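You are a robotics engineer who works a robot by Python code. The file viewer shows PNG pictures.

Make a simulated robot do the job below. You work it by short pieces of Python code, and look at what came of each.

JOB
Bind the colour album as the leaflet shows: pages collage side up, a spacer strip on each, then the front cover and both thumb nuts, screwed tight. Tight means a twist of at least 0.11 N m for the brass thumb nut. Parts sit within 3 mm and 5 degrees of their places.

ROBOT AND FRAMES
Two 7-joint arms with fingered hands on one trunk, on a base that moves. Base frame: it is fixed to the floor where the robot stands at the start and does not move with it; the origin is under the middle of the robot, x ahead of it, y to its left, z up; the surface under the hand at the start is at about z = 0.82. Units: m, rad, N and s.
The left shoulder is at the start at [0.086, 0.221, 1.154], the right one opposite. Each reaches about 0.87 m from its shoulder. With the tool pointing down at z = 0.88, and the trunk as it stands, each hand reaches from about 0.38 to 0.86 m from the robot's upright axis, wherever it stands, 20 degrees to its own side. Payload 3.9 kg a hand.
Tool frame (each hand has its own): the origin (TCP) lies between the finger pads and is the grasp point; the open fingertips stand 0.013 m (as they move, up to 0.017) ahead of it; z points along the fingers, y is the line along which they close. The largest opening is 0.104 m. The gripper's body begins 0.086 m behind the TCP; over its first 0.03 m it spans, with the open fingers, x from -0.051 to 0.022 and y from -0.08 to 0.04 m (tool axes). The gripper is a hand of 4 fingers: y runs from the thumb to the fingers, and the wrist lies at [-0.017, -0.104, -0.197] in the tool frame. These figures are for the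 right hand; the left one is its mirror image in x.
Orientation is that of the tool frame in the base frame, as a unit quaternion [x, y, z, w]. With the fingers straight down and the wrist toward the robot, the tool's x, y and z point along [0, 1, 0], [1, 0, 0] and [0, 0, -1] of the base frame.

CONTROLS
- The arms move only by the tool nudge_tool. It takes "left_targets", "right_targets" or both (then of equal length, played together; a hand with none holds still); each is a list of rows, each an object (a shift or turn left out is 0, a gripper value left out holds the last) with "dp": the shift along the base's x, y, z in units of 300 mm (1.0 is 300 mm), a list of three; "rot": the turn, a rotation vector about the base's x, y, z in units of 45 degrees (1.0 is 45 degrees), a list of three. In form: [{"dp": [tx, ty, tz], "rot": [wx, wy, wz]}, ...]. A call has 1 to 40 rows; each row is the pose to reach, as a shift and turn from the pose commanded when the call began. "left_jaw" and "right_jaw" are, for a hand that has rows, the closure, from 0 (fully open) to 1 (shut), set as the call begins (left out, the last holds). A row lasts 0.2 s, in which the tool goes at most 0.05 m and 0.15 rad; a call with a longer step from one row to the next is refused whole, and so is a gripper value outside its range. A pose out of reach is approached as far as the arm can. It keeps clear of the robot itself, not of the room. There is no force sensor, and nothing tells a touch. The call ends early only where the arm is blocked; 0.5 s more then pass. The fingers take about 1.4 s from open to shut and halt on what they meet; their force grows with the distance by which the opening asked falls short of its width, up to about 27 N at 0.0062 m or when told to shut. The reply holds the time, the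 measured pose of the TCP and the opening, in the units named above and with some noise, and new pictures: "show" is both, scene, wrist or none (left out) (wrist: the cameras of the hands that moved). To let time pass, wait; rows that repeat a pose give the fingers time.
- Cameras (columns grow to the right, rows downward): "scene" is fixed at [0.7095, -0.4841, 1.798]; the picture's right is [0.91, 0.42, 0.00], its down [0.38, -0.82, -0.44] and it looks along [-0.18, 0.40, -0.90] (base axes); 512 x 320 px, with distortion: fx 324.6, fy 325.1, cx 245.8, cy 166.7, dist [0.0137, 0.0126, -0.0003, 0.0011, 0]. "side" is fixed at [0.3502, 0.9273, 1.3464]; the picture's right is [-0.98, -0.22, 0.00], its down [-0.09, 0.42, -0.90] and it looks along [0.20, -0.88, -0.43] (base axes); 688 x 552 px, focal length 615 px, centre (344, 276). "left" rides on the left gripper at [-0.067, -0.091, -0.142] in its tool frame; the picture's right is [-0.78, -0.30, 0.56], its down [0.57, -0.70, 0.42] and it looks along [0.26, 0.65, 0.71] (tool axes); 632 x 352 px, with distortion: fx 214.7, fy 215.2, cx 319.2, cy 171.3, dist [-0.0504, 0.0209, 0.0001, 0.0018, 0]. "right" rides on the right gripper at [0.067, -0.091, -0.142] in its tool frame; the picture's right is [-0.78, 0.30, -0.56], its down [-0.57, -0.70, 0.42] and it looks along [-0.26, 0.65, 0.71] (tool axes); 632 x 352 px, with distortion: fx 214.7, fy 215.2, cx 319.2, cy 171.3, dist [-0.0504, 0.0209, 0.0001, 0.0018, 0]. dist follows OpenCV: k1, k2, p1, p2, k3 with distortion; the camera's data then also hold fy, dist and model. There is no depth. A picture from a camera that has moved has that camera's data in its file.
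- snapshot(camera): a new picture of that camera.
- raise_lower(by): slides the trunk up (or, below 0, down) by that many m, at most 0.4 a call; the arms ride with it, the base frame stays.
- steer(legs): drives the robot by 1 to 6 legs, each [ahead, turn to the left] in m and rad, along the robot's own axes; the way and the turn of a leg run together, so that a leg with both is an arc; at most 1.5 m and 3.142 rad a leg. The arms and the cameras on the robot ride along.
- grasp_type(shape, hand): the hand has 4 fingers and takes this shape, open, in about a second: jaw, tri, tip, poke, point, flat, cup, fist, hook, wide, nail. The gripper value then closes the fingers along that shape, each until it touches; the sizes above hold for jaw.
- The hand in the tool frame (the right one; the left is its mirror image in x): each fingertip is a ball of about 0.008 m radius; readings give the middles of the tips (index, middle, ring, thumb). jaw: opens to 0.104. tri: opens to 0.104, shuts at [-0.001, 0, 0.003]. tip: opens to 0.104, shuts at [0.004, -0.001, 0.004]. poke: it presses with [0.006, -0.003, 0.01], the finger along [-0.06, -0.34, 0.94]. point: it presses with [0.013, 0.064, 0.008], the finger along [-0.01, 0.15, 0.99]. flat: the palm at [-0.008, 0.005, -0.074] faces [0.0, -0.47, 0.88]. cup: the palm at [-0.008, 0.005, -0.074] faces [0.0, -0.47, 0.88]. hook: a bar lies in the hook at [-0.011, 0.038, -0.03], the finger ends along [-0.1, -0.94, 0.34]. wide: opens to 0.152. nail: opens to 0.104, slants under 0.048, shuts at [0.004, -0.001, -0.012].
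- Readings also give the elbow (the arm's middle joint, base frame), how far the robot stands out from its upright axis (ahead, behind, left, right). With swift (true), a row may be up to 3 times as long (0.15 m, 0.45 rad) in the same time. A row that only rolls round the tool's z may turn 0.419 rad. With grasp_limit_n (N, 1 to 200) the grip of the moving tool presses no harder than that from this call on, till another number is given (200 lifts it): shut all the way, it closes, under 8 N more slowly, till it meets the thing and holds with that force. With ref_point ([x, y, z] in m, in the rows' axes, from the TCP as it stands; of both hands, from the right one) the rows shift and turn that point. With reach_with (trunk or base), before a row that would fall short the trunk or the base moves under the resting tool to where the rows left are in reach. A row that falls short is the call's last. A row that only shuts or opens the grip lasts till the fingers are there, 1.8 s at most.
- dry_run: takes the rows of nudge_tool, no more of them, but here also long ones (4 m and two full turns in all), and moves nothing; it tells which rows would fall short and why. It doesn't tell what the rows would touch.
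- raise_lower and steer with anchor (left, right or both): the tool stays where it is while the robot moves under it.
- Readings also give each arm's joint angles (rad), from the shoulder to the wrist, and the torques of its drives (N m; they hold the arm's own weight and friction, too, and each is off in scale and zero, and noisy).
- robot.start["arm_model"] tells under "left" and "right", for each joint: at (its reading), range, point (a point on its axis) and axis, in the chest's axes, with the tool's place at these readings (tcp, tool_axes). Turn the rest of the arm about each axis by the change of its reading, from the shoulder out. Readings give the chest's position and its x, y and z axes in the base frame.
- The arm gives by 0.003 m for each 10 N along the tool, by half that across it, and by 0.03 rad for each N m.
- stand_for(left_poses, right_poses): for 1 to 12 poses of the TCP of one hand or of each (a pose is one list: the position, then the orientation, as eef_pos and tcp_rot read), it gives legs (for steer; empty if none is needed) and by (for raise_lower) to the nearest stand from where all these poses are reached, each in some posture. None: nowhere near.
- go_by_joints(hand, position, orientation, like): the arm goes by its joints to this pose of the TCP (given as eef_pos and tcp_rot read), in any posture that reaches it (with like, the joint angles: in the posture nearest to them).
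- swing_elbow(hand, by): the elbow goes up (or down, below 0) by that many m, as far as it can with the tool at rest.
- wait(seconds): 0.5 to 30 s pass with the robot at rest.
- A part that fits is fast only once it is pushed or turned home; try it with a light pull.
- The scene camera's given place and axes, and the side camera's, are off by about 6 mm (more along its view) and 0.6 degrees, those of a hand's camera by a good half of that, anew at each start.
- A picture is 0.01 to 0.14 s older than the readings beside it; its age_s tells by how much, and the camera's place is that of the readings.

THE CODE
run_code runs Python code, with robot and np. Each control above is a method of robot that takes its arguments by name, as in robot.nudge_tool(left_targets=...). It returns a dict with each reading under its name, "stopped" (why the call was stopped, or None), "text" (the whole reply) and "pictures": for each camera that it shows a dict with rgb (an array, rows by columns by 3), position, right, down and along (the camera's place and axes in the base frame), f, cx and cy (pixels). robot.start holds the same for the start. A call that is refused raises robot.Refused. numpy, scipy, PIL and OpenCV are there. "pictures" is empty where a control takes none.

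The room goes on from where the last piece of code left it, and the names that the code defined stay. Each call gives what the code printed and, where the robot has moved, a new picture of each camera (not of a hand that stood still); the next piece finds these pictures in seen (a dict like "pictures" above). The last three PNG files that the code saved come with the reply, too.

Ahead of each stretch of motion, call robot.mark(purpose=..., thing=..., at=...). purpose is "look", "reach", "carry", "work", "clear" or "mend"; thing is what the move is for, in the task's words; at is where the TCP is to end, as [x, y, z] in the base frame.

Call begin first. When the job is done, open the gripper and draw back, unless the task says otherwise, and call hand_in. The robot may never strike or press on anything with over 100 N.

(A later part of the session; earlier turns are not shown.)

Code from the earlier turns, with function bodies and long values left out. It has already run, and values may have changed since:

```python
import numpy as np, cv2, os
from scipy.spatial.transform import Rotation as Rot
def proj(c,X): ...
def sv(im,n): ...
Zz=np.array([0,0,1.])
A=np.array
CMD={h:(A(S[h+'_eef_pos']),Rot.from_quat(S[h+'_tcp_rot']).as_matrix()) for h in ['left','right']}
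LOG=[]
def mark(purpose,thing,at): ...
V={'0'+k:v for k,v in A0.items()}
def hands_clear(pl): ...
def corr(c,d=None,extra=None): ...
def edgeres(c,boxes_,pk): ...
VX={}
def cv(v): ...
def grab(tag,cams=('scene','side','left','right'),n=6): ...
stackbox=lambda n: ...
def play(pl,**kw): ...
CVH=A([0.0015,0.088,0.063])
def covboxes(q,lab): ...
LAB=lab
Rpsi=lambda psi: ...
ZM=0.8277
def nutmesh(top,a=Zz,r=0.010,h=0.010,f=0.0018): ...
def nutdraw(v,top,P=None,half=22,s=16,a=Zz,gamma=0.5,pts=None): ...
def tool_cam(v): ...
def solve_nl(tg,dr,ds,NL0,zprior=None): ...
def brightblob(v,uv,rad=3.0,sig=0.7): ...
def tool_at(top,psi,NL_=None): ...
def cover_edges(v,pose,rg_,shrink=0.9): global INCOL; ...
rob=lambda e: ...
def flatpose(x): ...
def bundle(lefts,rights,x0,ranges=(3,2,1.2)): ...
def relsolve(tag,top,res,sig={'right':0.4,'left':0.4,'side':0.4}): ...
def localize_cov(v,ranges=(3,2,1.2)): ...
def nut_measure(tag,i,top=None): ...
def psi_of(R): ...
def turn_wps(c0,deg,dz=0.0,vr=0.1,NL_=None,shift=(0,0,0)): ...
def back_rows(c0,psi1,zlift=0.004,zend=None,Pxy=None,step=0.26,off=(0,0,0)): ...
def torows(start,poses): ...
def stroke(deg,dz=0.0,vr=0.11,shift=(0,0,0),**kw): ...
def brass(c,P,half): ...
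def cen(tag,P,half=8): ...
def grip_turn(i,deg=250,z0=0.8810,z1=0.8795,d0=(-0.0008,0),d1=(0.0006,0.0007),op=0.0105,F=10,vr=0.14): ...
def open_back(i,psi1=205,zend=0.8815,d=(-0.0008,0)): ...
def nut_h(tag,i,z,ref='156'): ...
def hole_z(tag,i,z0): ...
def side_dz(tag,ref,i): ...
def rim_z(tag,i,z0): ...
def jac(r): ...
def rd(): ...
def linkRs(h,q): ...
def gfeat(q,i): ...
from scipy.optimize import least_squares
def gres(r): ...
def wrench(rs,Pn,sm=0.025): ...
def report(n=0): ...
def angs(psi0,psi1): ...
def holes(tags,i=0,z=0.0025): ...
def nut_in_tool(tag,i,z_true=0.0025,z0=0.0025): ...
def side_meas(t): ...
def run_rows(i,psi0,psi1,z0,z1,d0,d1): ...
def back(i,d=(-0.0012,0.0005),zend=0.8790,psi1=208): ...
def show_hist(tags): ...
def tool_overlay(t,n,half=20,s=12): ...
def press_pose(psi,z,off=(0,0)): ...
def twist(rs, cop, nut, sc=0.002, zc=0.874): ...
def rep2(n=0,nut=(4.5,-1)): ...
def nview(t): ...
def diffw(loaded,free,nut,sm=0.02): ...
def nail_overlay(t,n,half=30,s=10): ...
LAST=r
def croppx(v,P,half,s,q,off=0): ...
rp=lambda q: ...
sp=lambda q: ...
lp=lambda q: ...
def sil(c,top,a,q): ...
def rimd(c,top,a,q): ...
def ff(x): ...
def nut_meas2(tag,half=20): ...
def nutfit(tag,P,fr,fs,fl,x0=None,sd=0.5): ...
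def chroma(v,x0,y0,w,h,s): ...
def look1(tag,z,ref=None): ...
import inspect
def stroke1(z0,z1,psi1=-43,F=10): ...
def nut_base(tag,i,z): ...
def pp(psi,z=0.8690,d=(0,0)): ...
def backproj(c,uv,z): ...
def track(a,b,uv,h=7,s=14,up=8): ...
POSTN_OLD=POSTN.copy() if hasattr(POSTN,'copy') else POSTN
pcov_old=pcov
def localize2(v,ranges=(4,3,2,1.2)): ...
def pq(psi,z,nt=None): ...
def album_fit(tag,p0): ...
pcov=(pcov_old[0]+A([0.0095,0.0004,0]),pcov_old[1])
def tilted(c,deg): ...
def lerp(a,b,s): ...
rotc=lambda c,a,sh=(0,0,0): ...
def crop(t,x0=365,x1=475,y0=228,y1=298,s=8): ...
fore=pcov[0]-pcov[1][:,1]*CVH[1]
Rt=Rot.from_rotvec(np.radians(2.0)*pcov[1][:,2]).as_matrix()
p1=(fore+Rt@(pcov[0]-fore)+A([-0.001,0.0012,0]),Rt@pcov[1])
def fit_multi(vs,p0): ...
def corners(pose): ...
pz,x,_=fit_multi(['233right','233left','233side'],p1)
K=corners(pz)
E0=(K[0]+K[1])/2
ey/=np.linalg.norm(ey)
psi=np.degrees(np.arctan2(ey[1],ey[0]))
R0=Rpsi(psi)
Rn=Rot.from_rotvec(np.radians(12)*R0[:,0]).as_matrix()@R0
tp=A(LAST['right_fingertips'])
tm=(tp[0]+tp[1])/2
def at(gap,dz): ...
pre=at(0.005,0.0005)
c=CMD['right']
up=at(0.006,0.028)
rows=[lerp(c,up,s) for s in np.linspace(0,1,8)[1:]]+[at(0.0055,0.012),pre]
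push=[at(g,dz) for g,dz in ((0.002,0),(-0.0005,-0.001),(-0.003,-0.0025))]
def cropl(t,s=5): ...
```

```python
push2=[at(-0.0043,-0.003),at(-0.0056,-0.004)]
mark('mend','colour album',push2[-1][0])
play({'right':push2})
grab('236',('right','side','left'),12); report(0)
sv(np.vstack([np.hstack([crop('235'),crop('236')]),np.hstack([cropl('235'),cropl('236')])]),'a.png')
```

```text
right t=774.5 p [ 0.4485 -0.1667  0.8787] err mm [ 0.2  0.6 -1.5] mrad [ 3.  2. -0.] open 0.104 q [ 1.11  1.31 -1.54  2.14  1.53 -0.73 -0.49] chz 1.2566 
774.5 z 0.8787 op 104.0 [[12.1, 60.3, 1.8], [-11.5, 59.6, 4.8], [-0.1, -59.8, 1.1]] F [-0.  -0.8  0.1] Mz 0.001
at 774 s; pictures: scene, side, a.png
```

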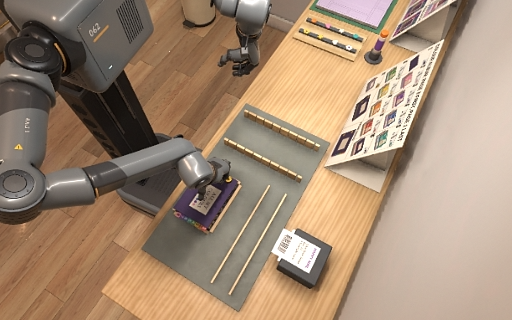

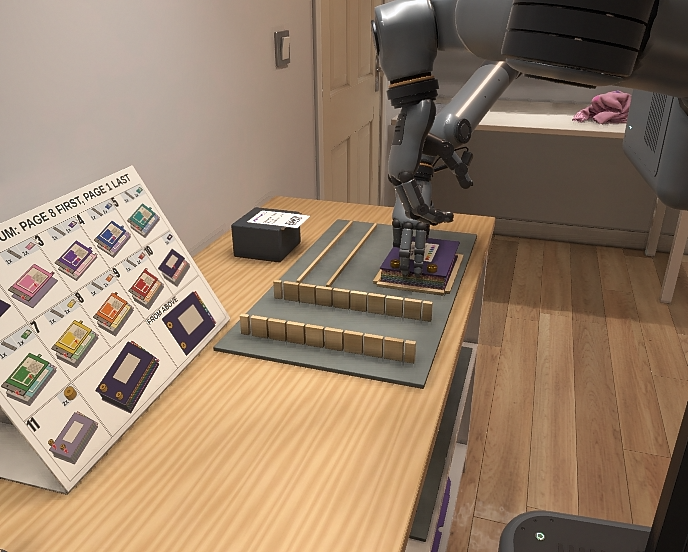

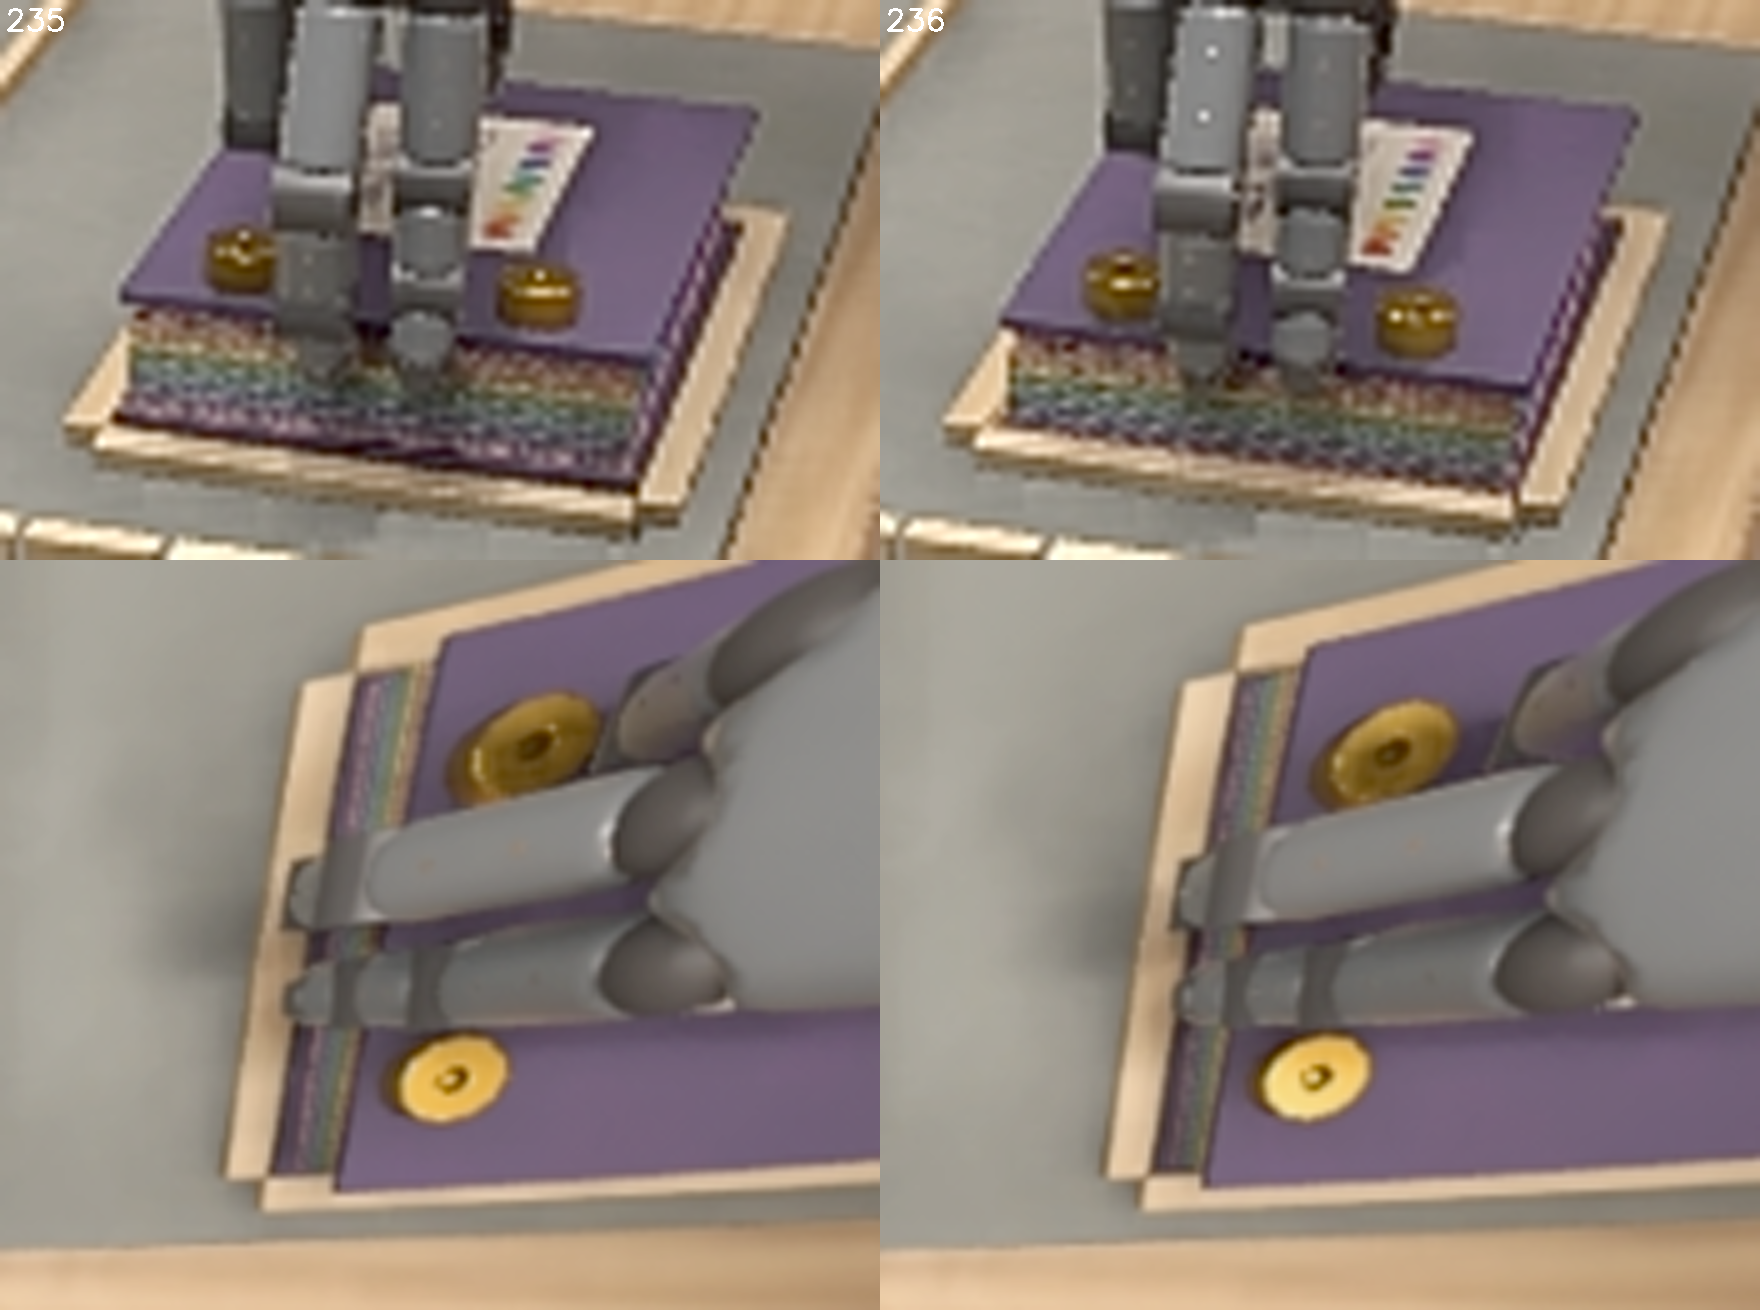

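```python
for r in LOG[-6:]: print(r['t'],r['right_eef_pos'],round(r['right_opening']*1e3,1),(A(r['right_fingertips'])[[0,1,3]]*1e3).round(1).tolist())
off=[at(0.003,0.004),at(0.006,0.03)]
fin=(A([0.385,-0.26,1.05]),Rpsi(70))
mid=(off[-1][0]+A([-0.01,-0.01,0.04]),lerp(off[-1],fin,0.2)[1])
rows=off+[mid]+[lerp(mid,fin,s) for s in (0.25,0.5,0.75,1.0)]
txt=robot.dry_run(right_targets=torows(CMD['right'],rows))['text']; print(txt); print(hands_clear({'right':rows}).min())
assert txt.startswith('every row')
mark('clear','colour album',fin[0])
play({'right':rows},rjaw=0.0)
robot.wait(seconds=1.0)
grab('237',('right','side','left','scene'),24)
sv(np.vstack([np.hstack([crop('218',371,481),crop('237')]),np.hstack([cropl('233'),cropl('237')])]),'a.png')
im=V['237scene']['rgb'][150:250,150:260]; sv(cv2.resize(((im/255.)**0.7*255).astype(np.uint8),None,fx=10,fy=10,interpolation=cv2.INTER_CUBIC),'b.png')
sv(cv2.resize(((V['237right']['rgb']/255.)**0.7*255).astype(np.uint8),None,fx=3,fy=3,interpolation=cv2.INTER_CUBIC),'c.png')
```

```text
765.0 [0.4134, -0.1231, 0.8822] 5.7 [[7.5, 5.0, 2.6], [-10.9, 9.9, 4.0], [-6.0, -7.9, 0.9]]
768.6 [0.4146, -0.1243, 0.8952] 4.0 [[8.0, 9.1, 4.1], [-10.5, 8.5, 3.5], [1.0, -9.7, 2.1]]
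770.4 [0.4298, -0.1353, 0.9459] 103.6 [[11.9, 58.8, 2.8], [-10.6, 59.0, 3.9], [-0.1, -59.8, 1.1]]
772.7 [0.449, -0.1564, 0.8841] 103.6 [[11.9, 58.8, 2.8], [-10.6, 59.0, 3.9], [-0.1, -59.8, 1.1]]
773.7 [0.4488, -0.1641, 0.8819] 103.7 [[11.9, 58.8, 2.8], [-11.5, 59.6, 4.8], [-0.1, -59.8, 1.1]]
774.5 [0.4485, -0.1667, 0.8787] 104.0 [[12.1, 60.3, 1.8], [-11.5, 59.6, 4.8], [-0.1, -59.8, 1.1]]
every row is in reach
right fingertips at the last pose, as now bent (base frame): [[0.394, -0.2, 1.047], [0.416, -0.208, 1.045], [0.411, -0.277, 1.103], [0.364, -0.317, 1.048]]
0.192
right t=776.8 p [ 0.3846 -0.2592  1.0508] err mm [-0.4  0.8  0.8] mrad [-2.  0. -3.] open 0.1037 q [ 1.23  2.08 -1.34  2.47  2.26 -0.76 -0.84] chz 1.2568
at 778 s; pictures: scene, right, side, a.png, b.png, c.png
```

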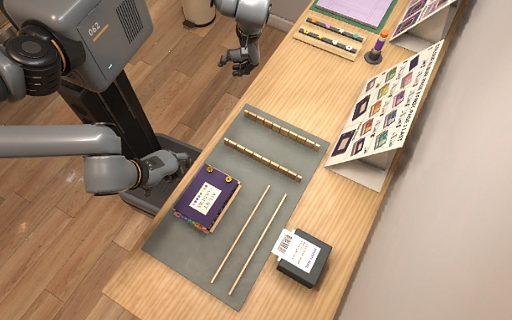

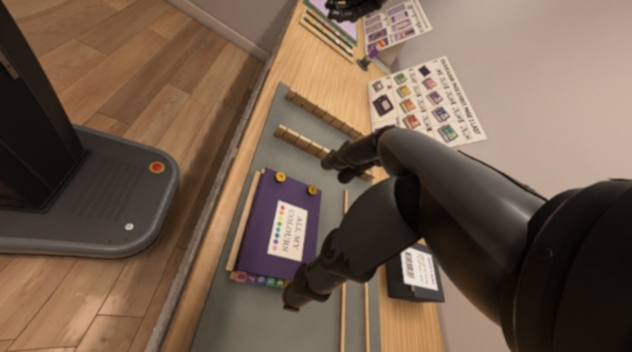

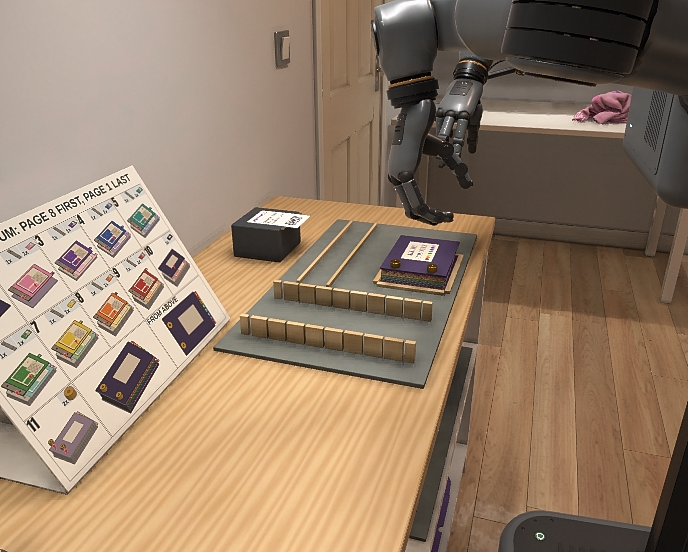

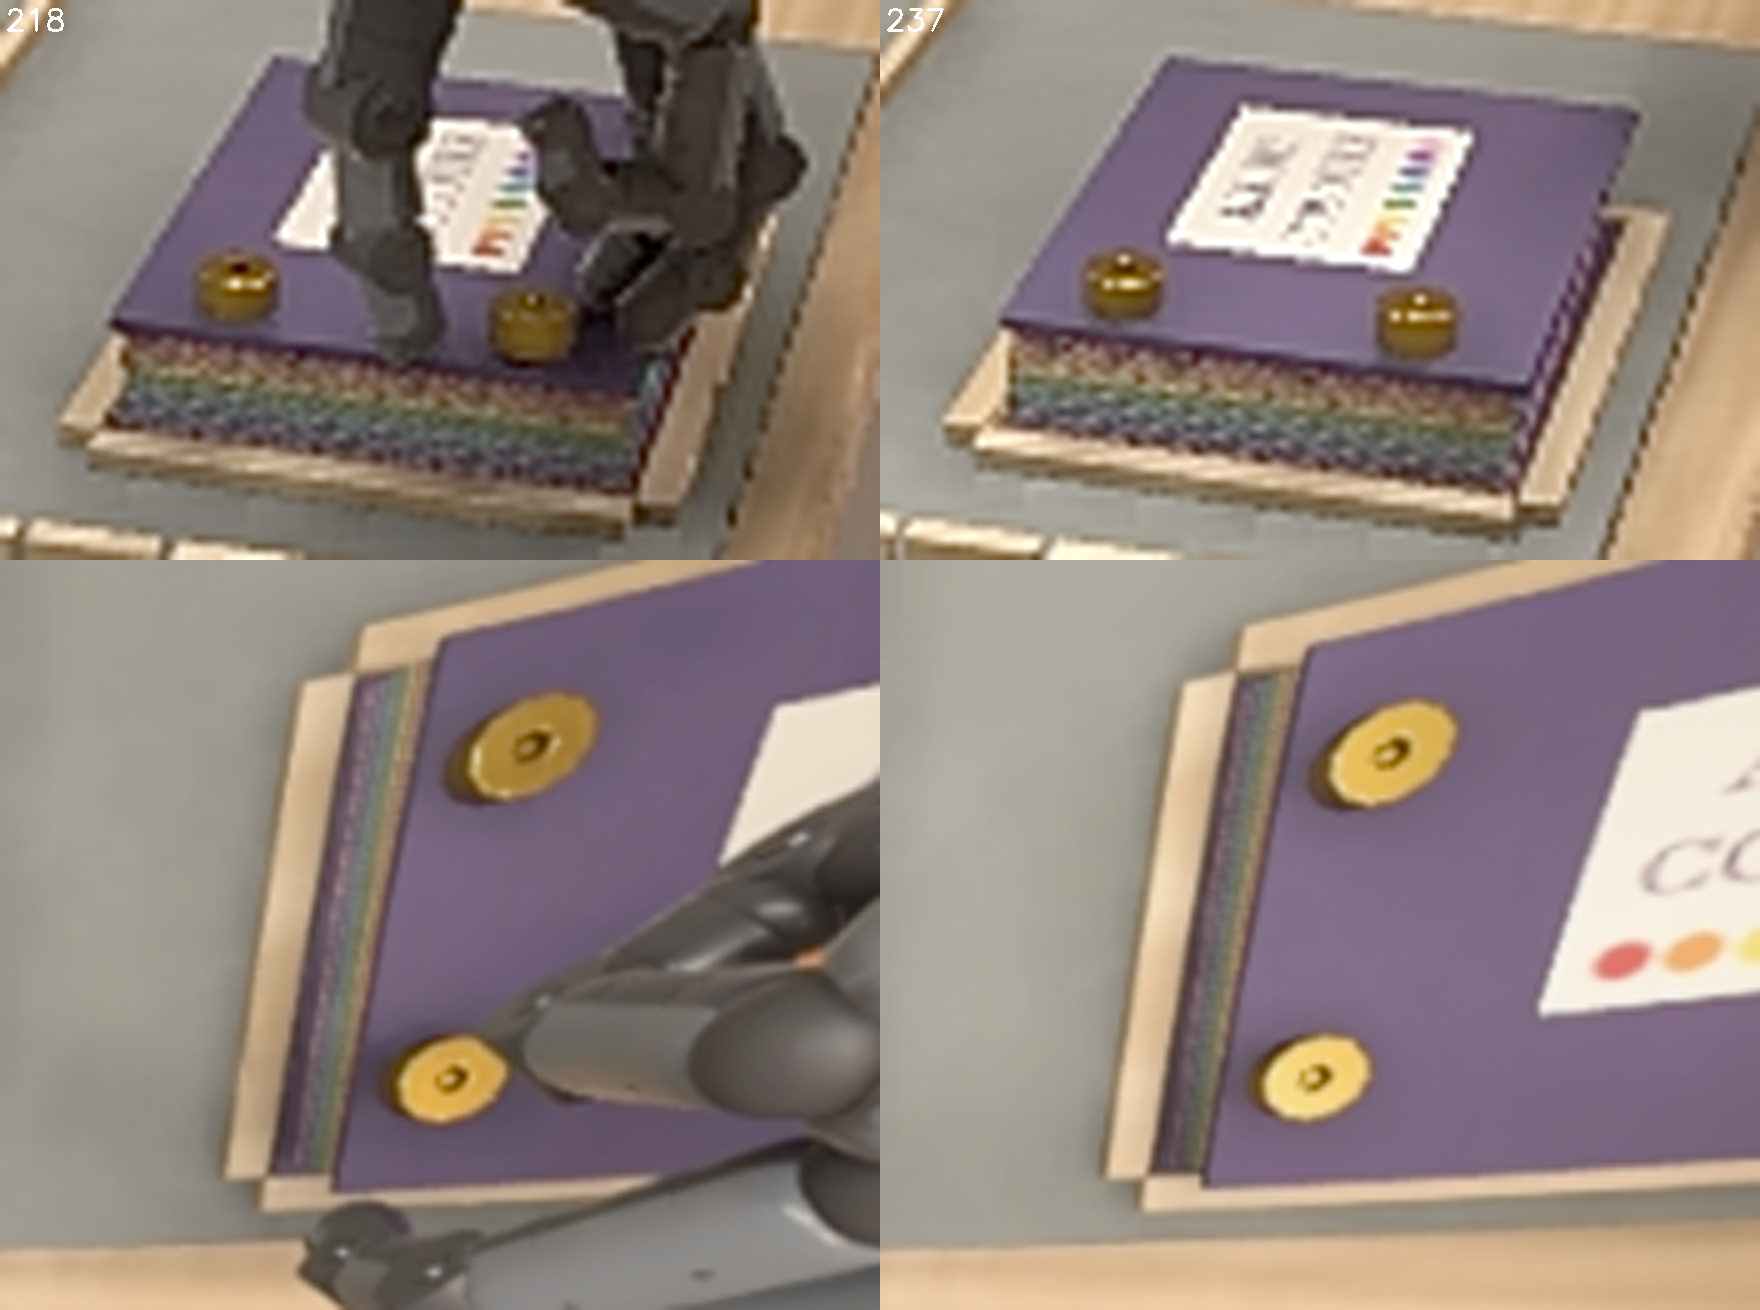

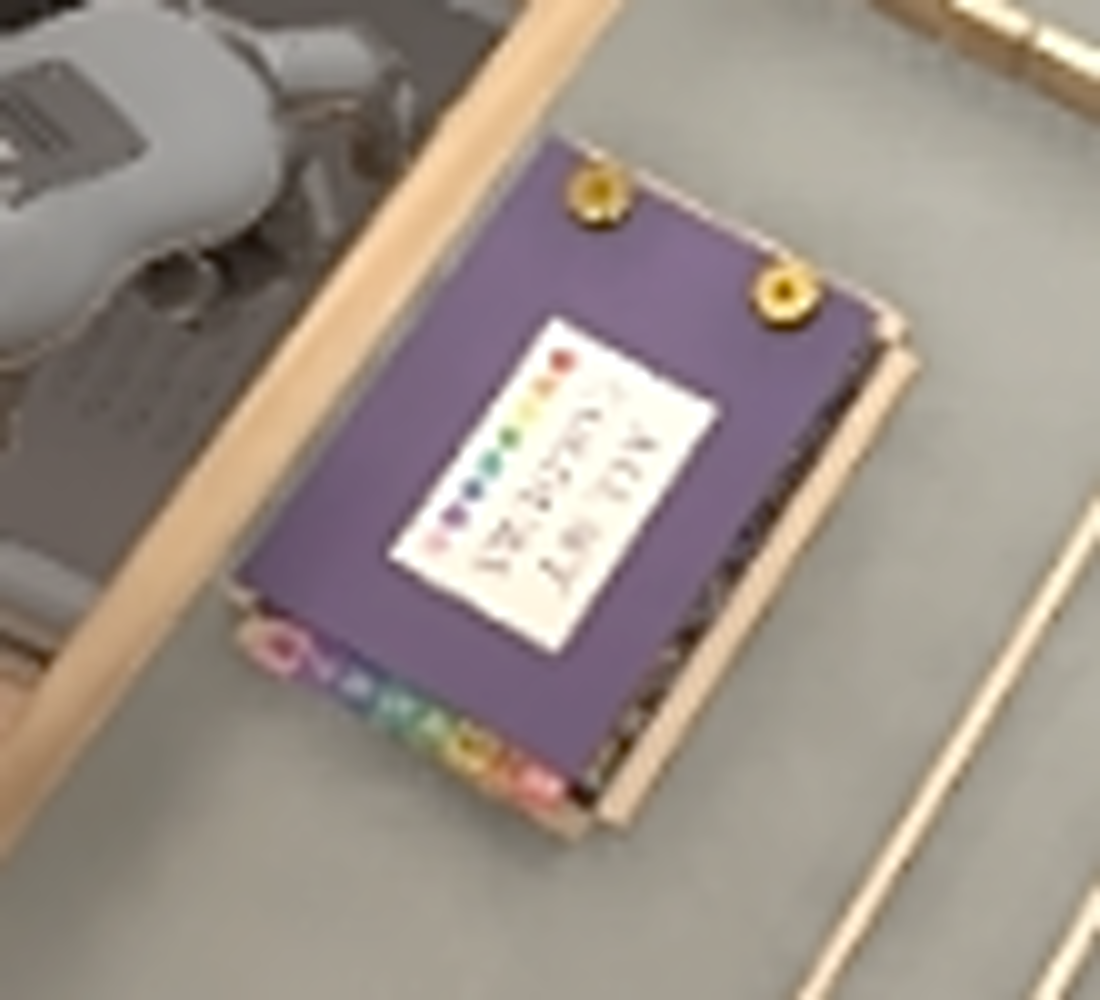

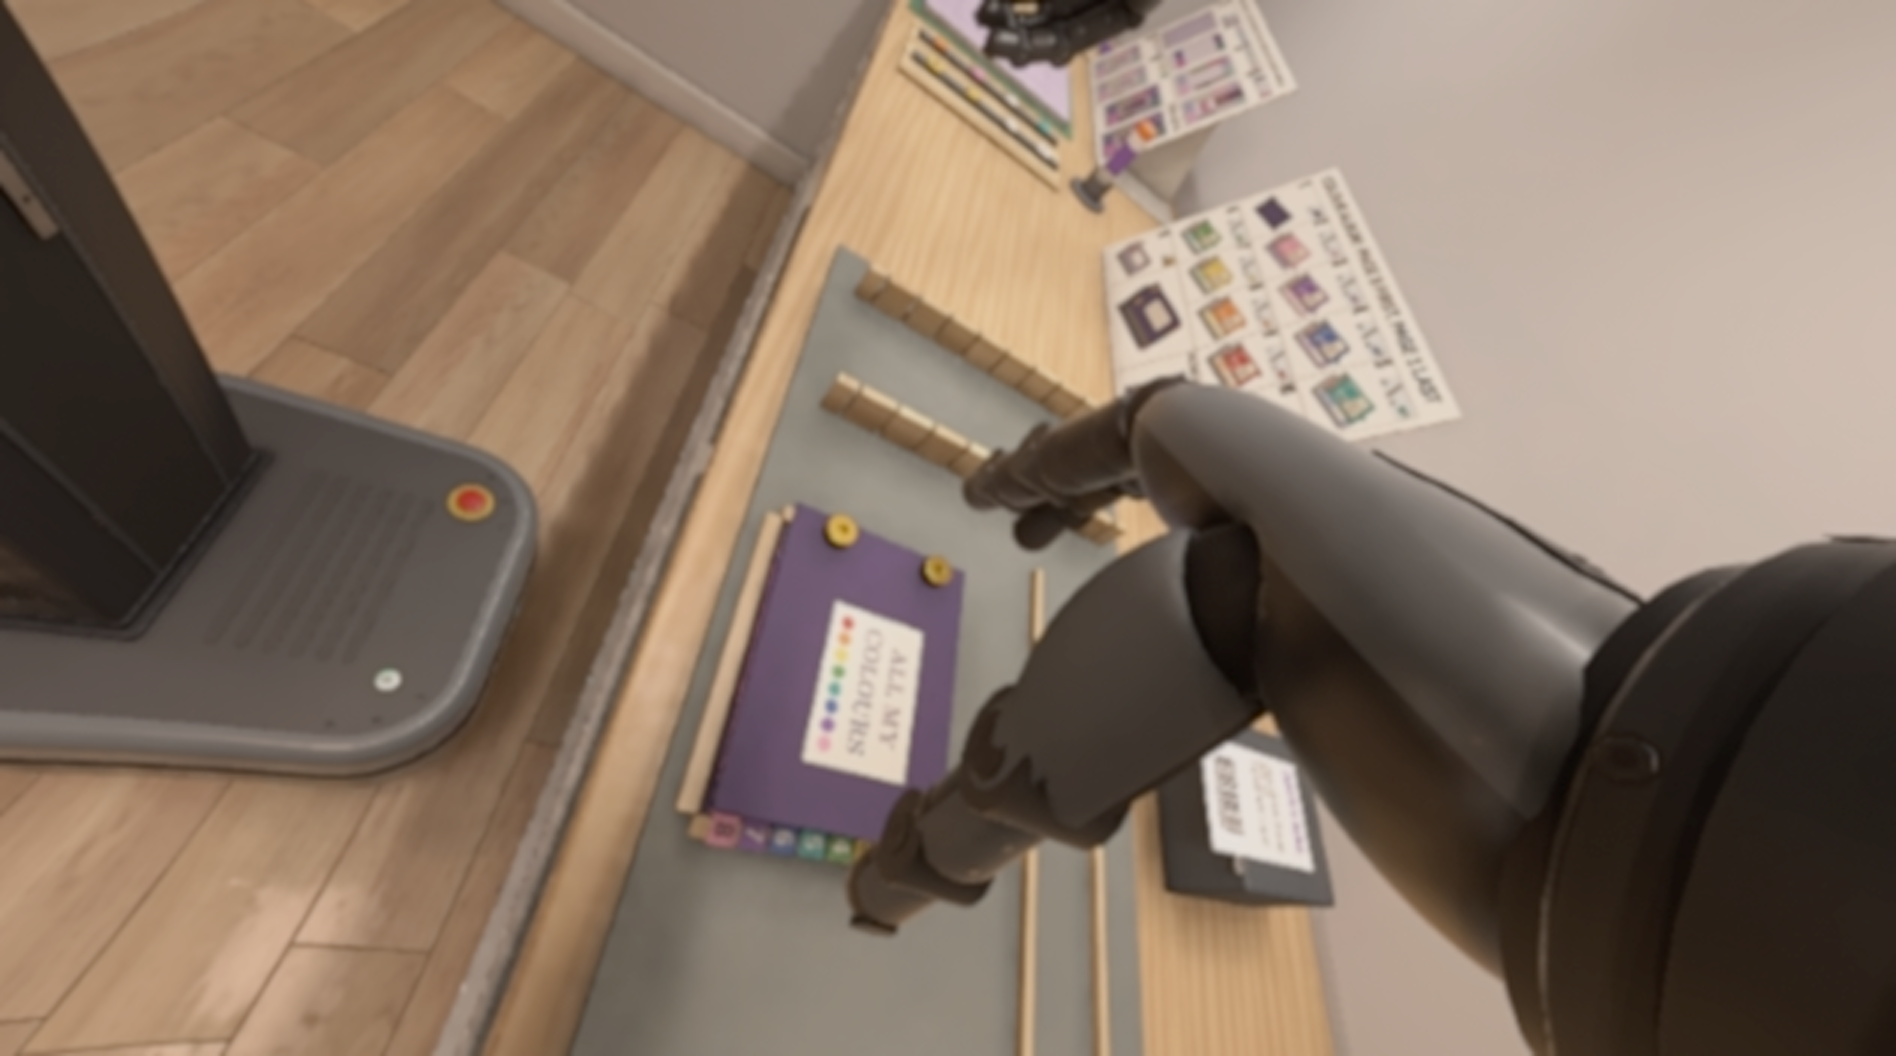

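```python
p2=(pcov[0]+A([-0.002,-0.001,0]),pcov[1])
pz2,x,_=fit_multi(['237right','237left','237side'],p2); print((corners(pz2)*1e3).round(1))
Rr=pz2[1]@pcov_old[1].T; posts=A([pz2[0]+Rr@(P+0.0025*Zz-pcov_old[0]) for P in POSTN_OLD])
r0=np.hstack([nutdraw('237side',posts[i],half=14,s=20) for i in (0,1)]); r1=np.hstack([nutdraw('237left',posts[i],half=20,s=14) for i in (0,1)])
sv(np.vstack([r0,r1]),'a.png')
print('openings',LAST['left_opening'],LAST['right_opening'],LAST['left_eef_pos'],LAST['right_eef_pos'])
s0=robot.start['pictures']['scene']['rgb']; s1=V['237scene']['rgb']
sv(np.vstack([cv2.resize(A(s).astype(np.uint8),None,fx=2.5,fy=2.5,interpolation=cv2.INTER_CUBIC) for s in (s0,s1)]),'b.png')
```

```text
[[ 391.  -109.5  861.4]
 [ 516.4 -121.8  861. ]
 [ 499.2 -296.9  861.9]
 [ 373.8 -284.7  862.3]]
openings 0.0399 0.1037 [0.3819, 0.1085, 1.0831] [0.3846, -0.2592, 1.0508]
at 778 s; pictures: a.png, b.png
```

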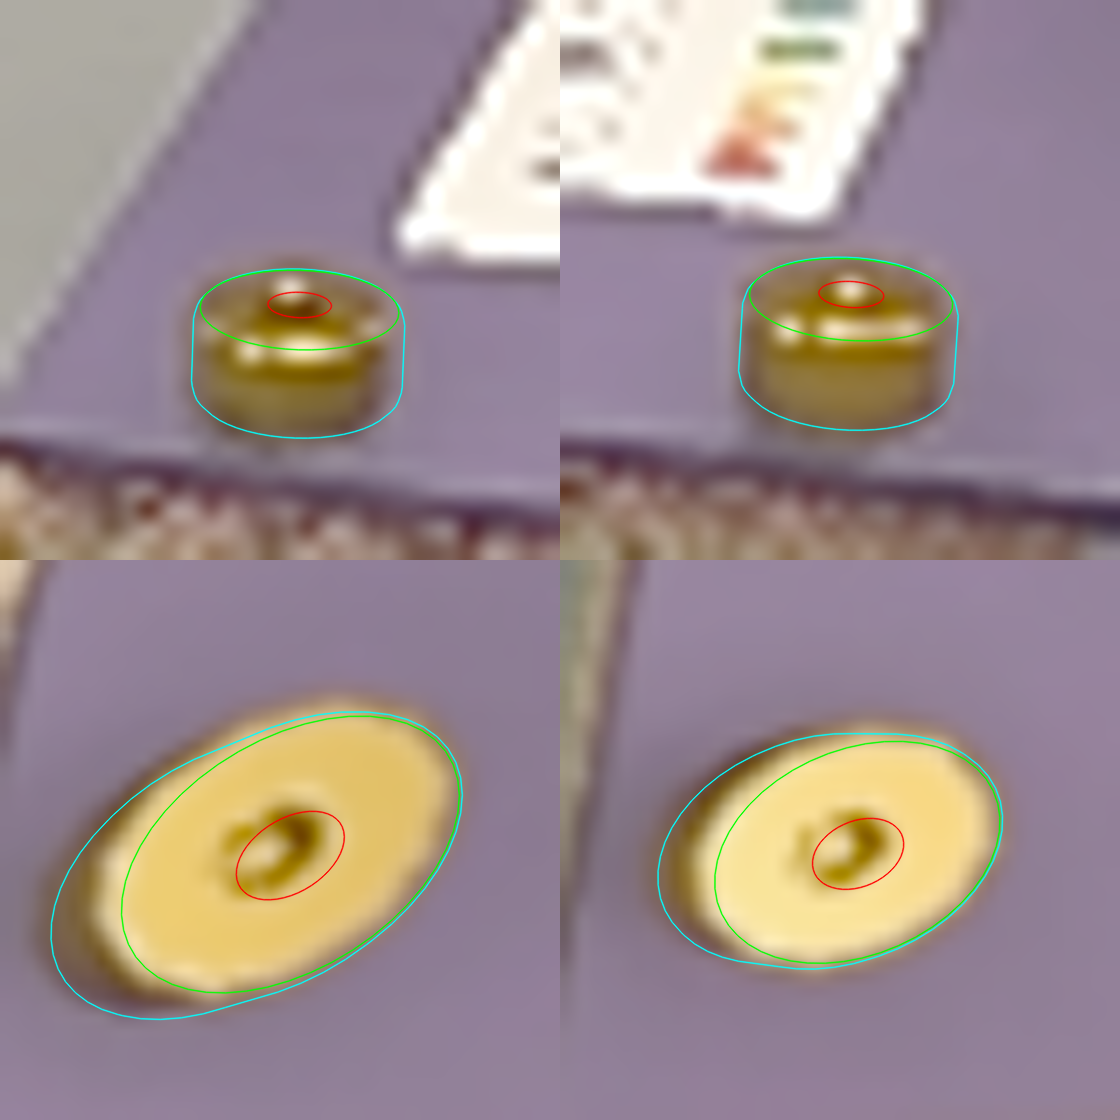

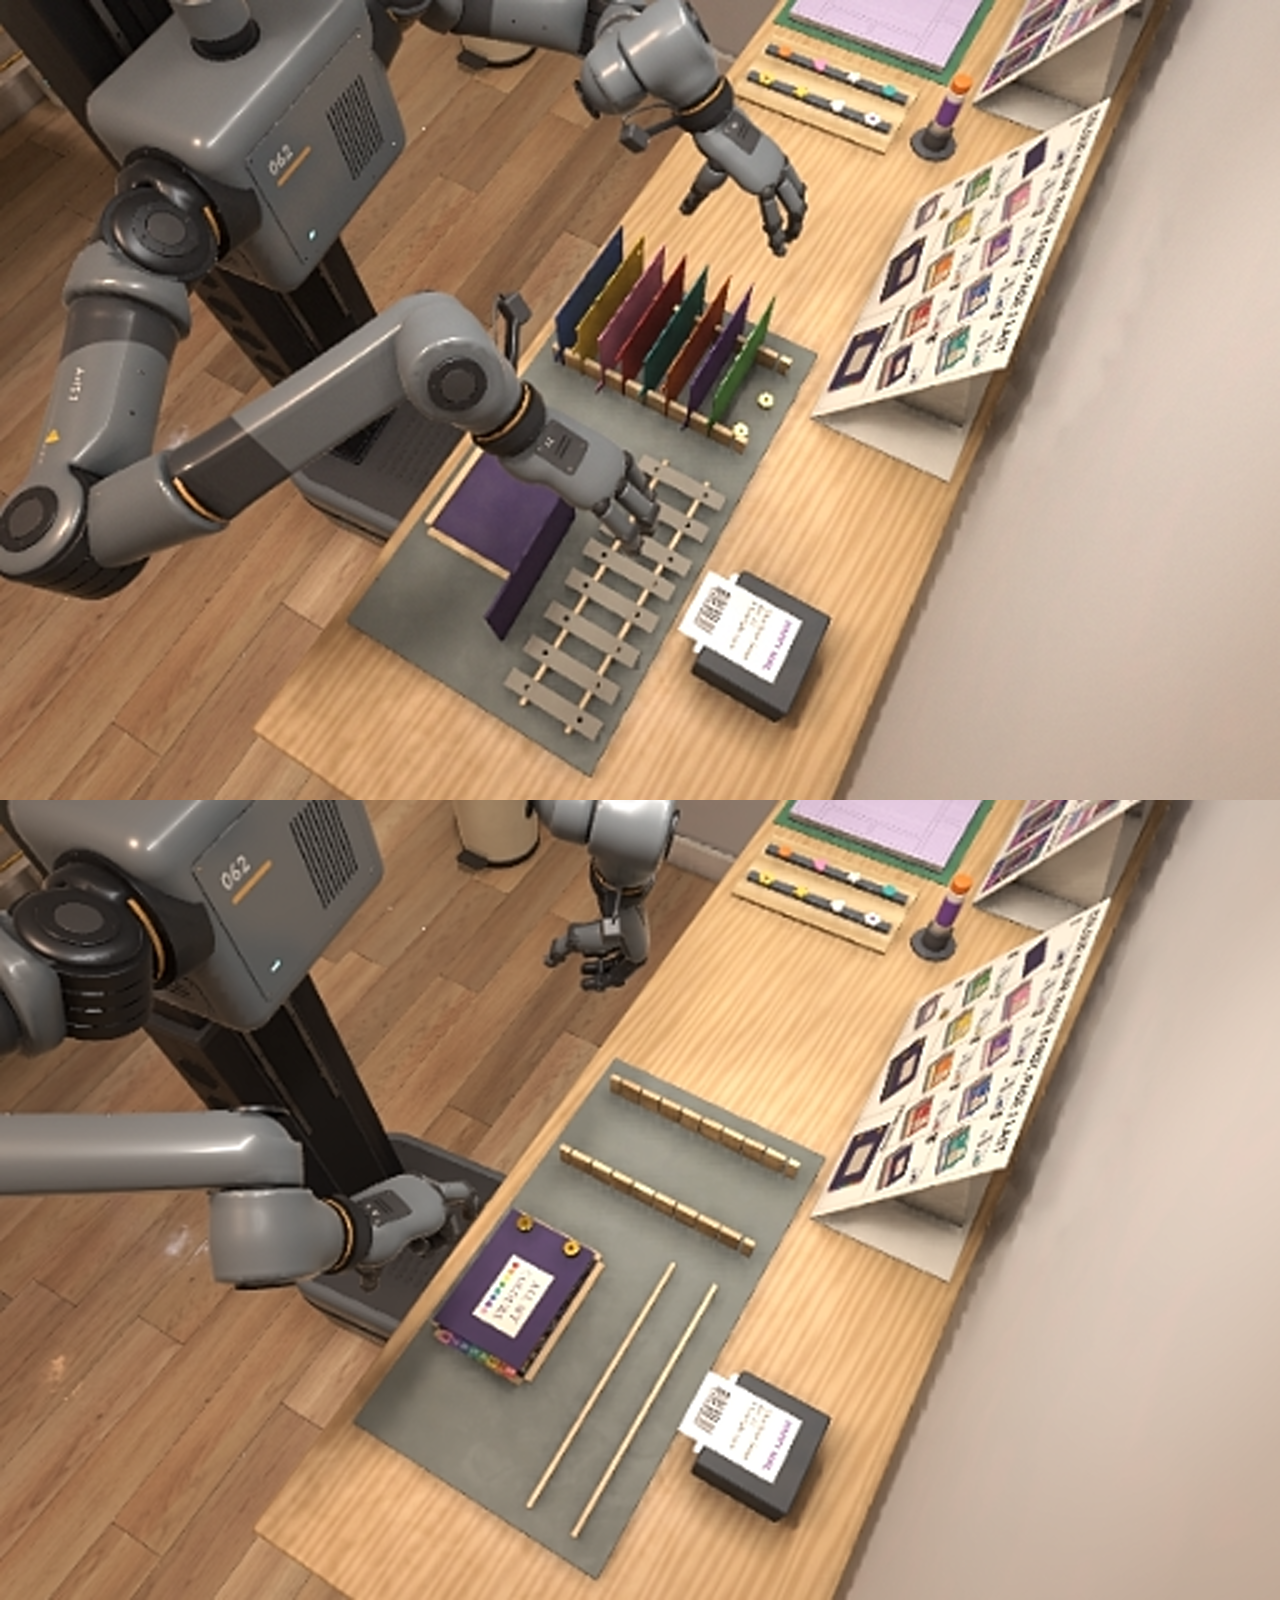

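Request:
hand_in()

```text
Handed in.
```

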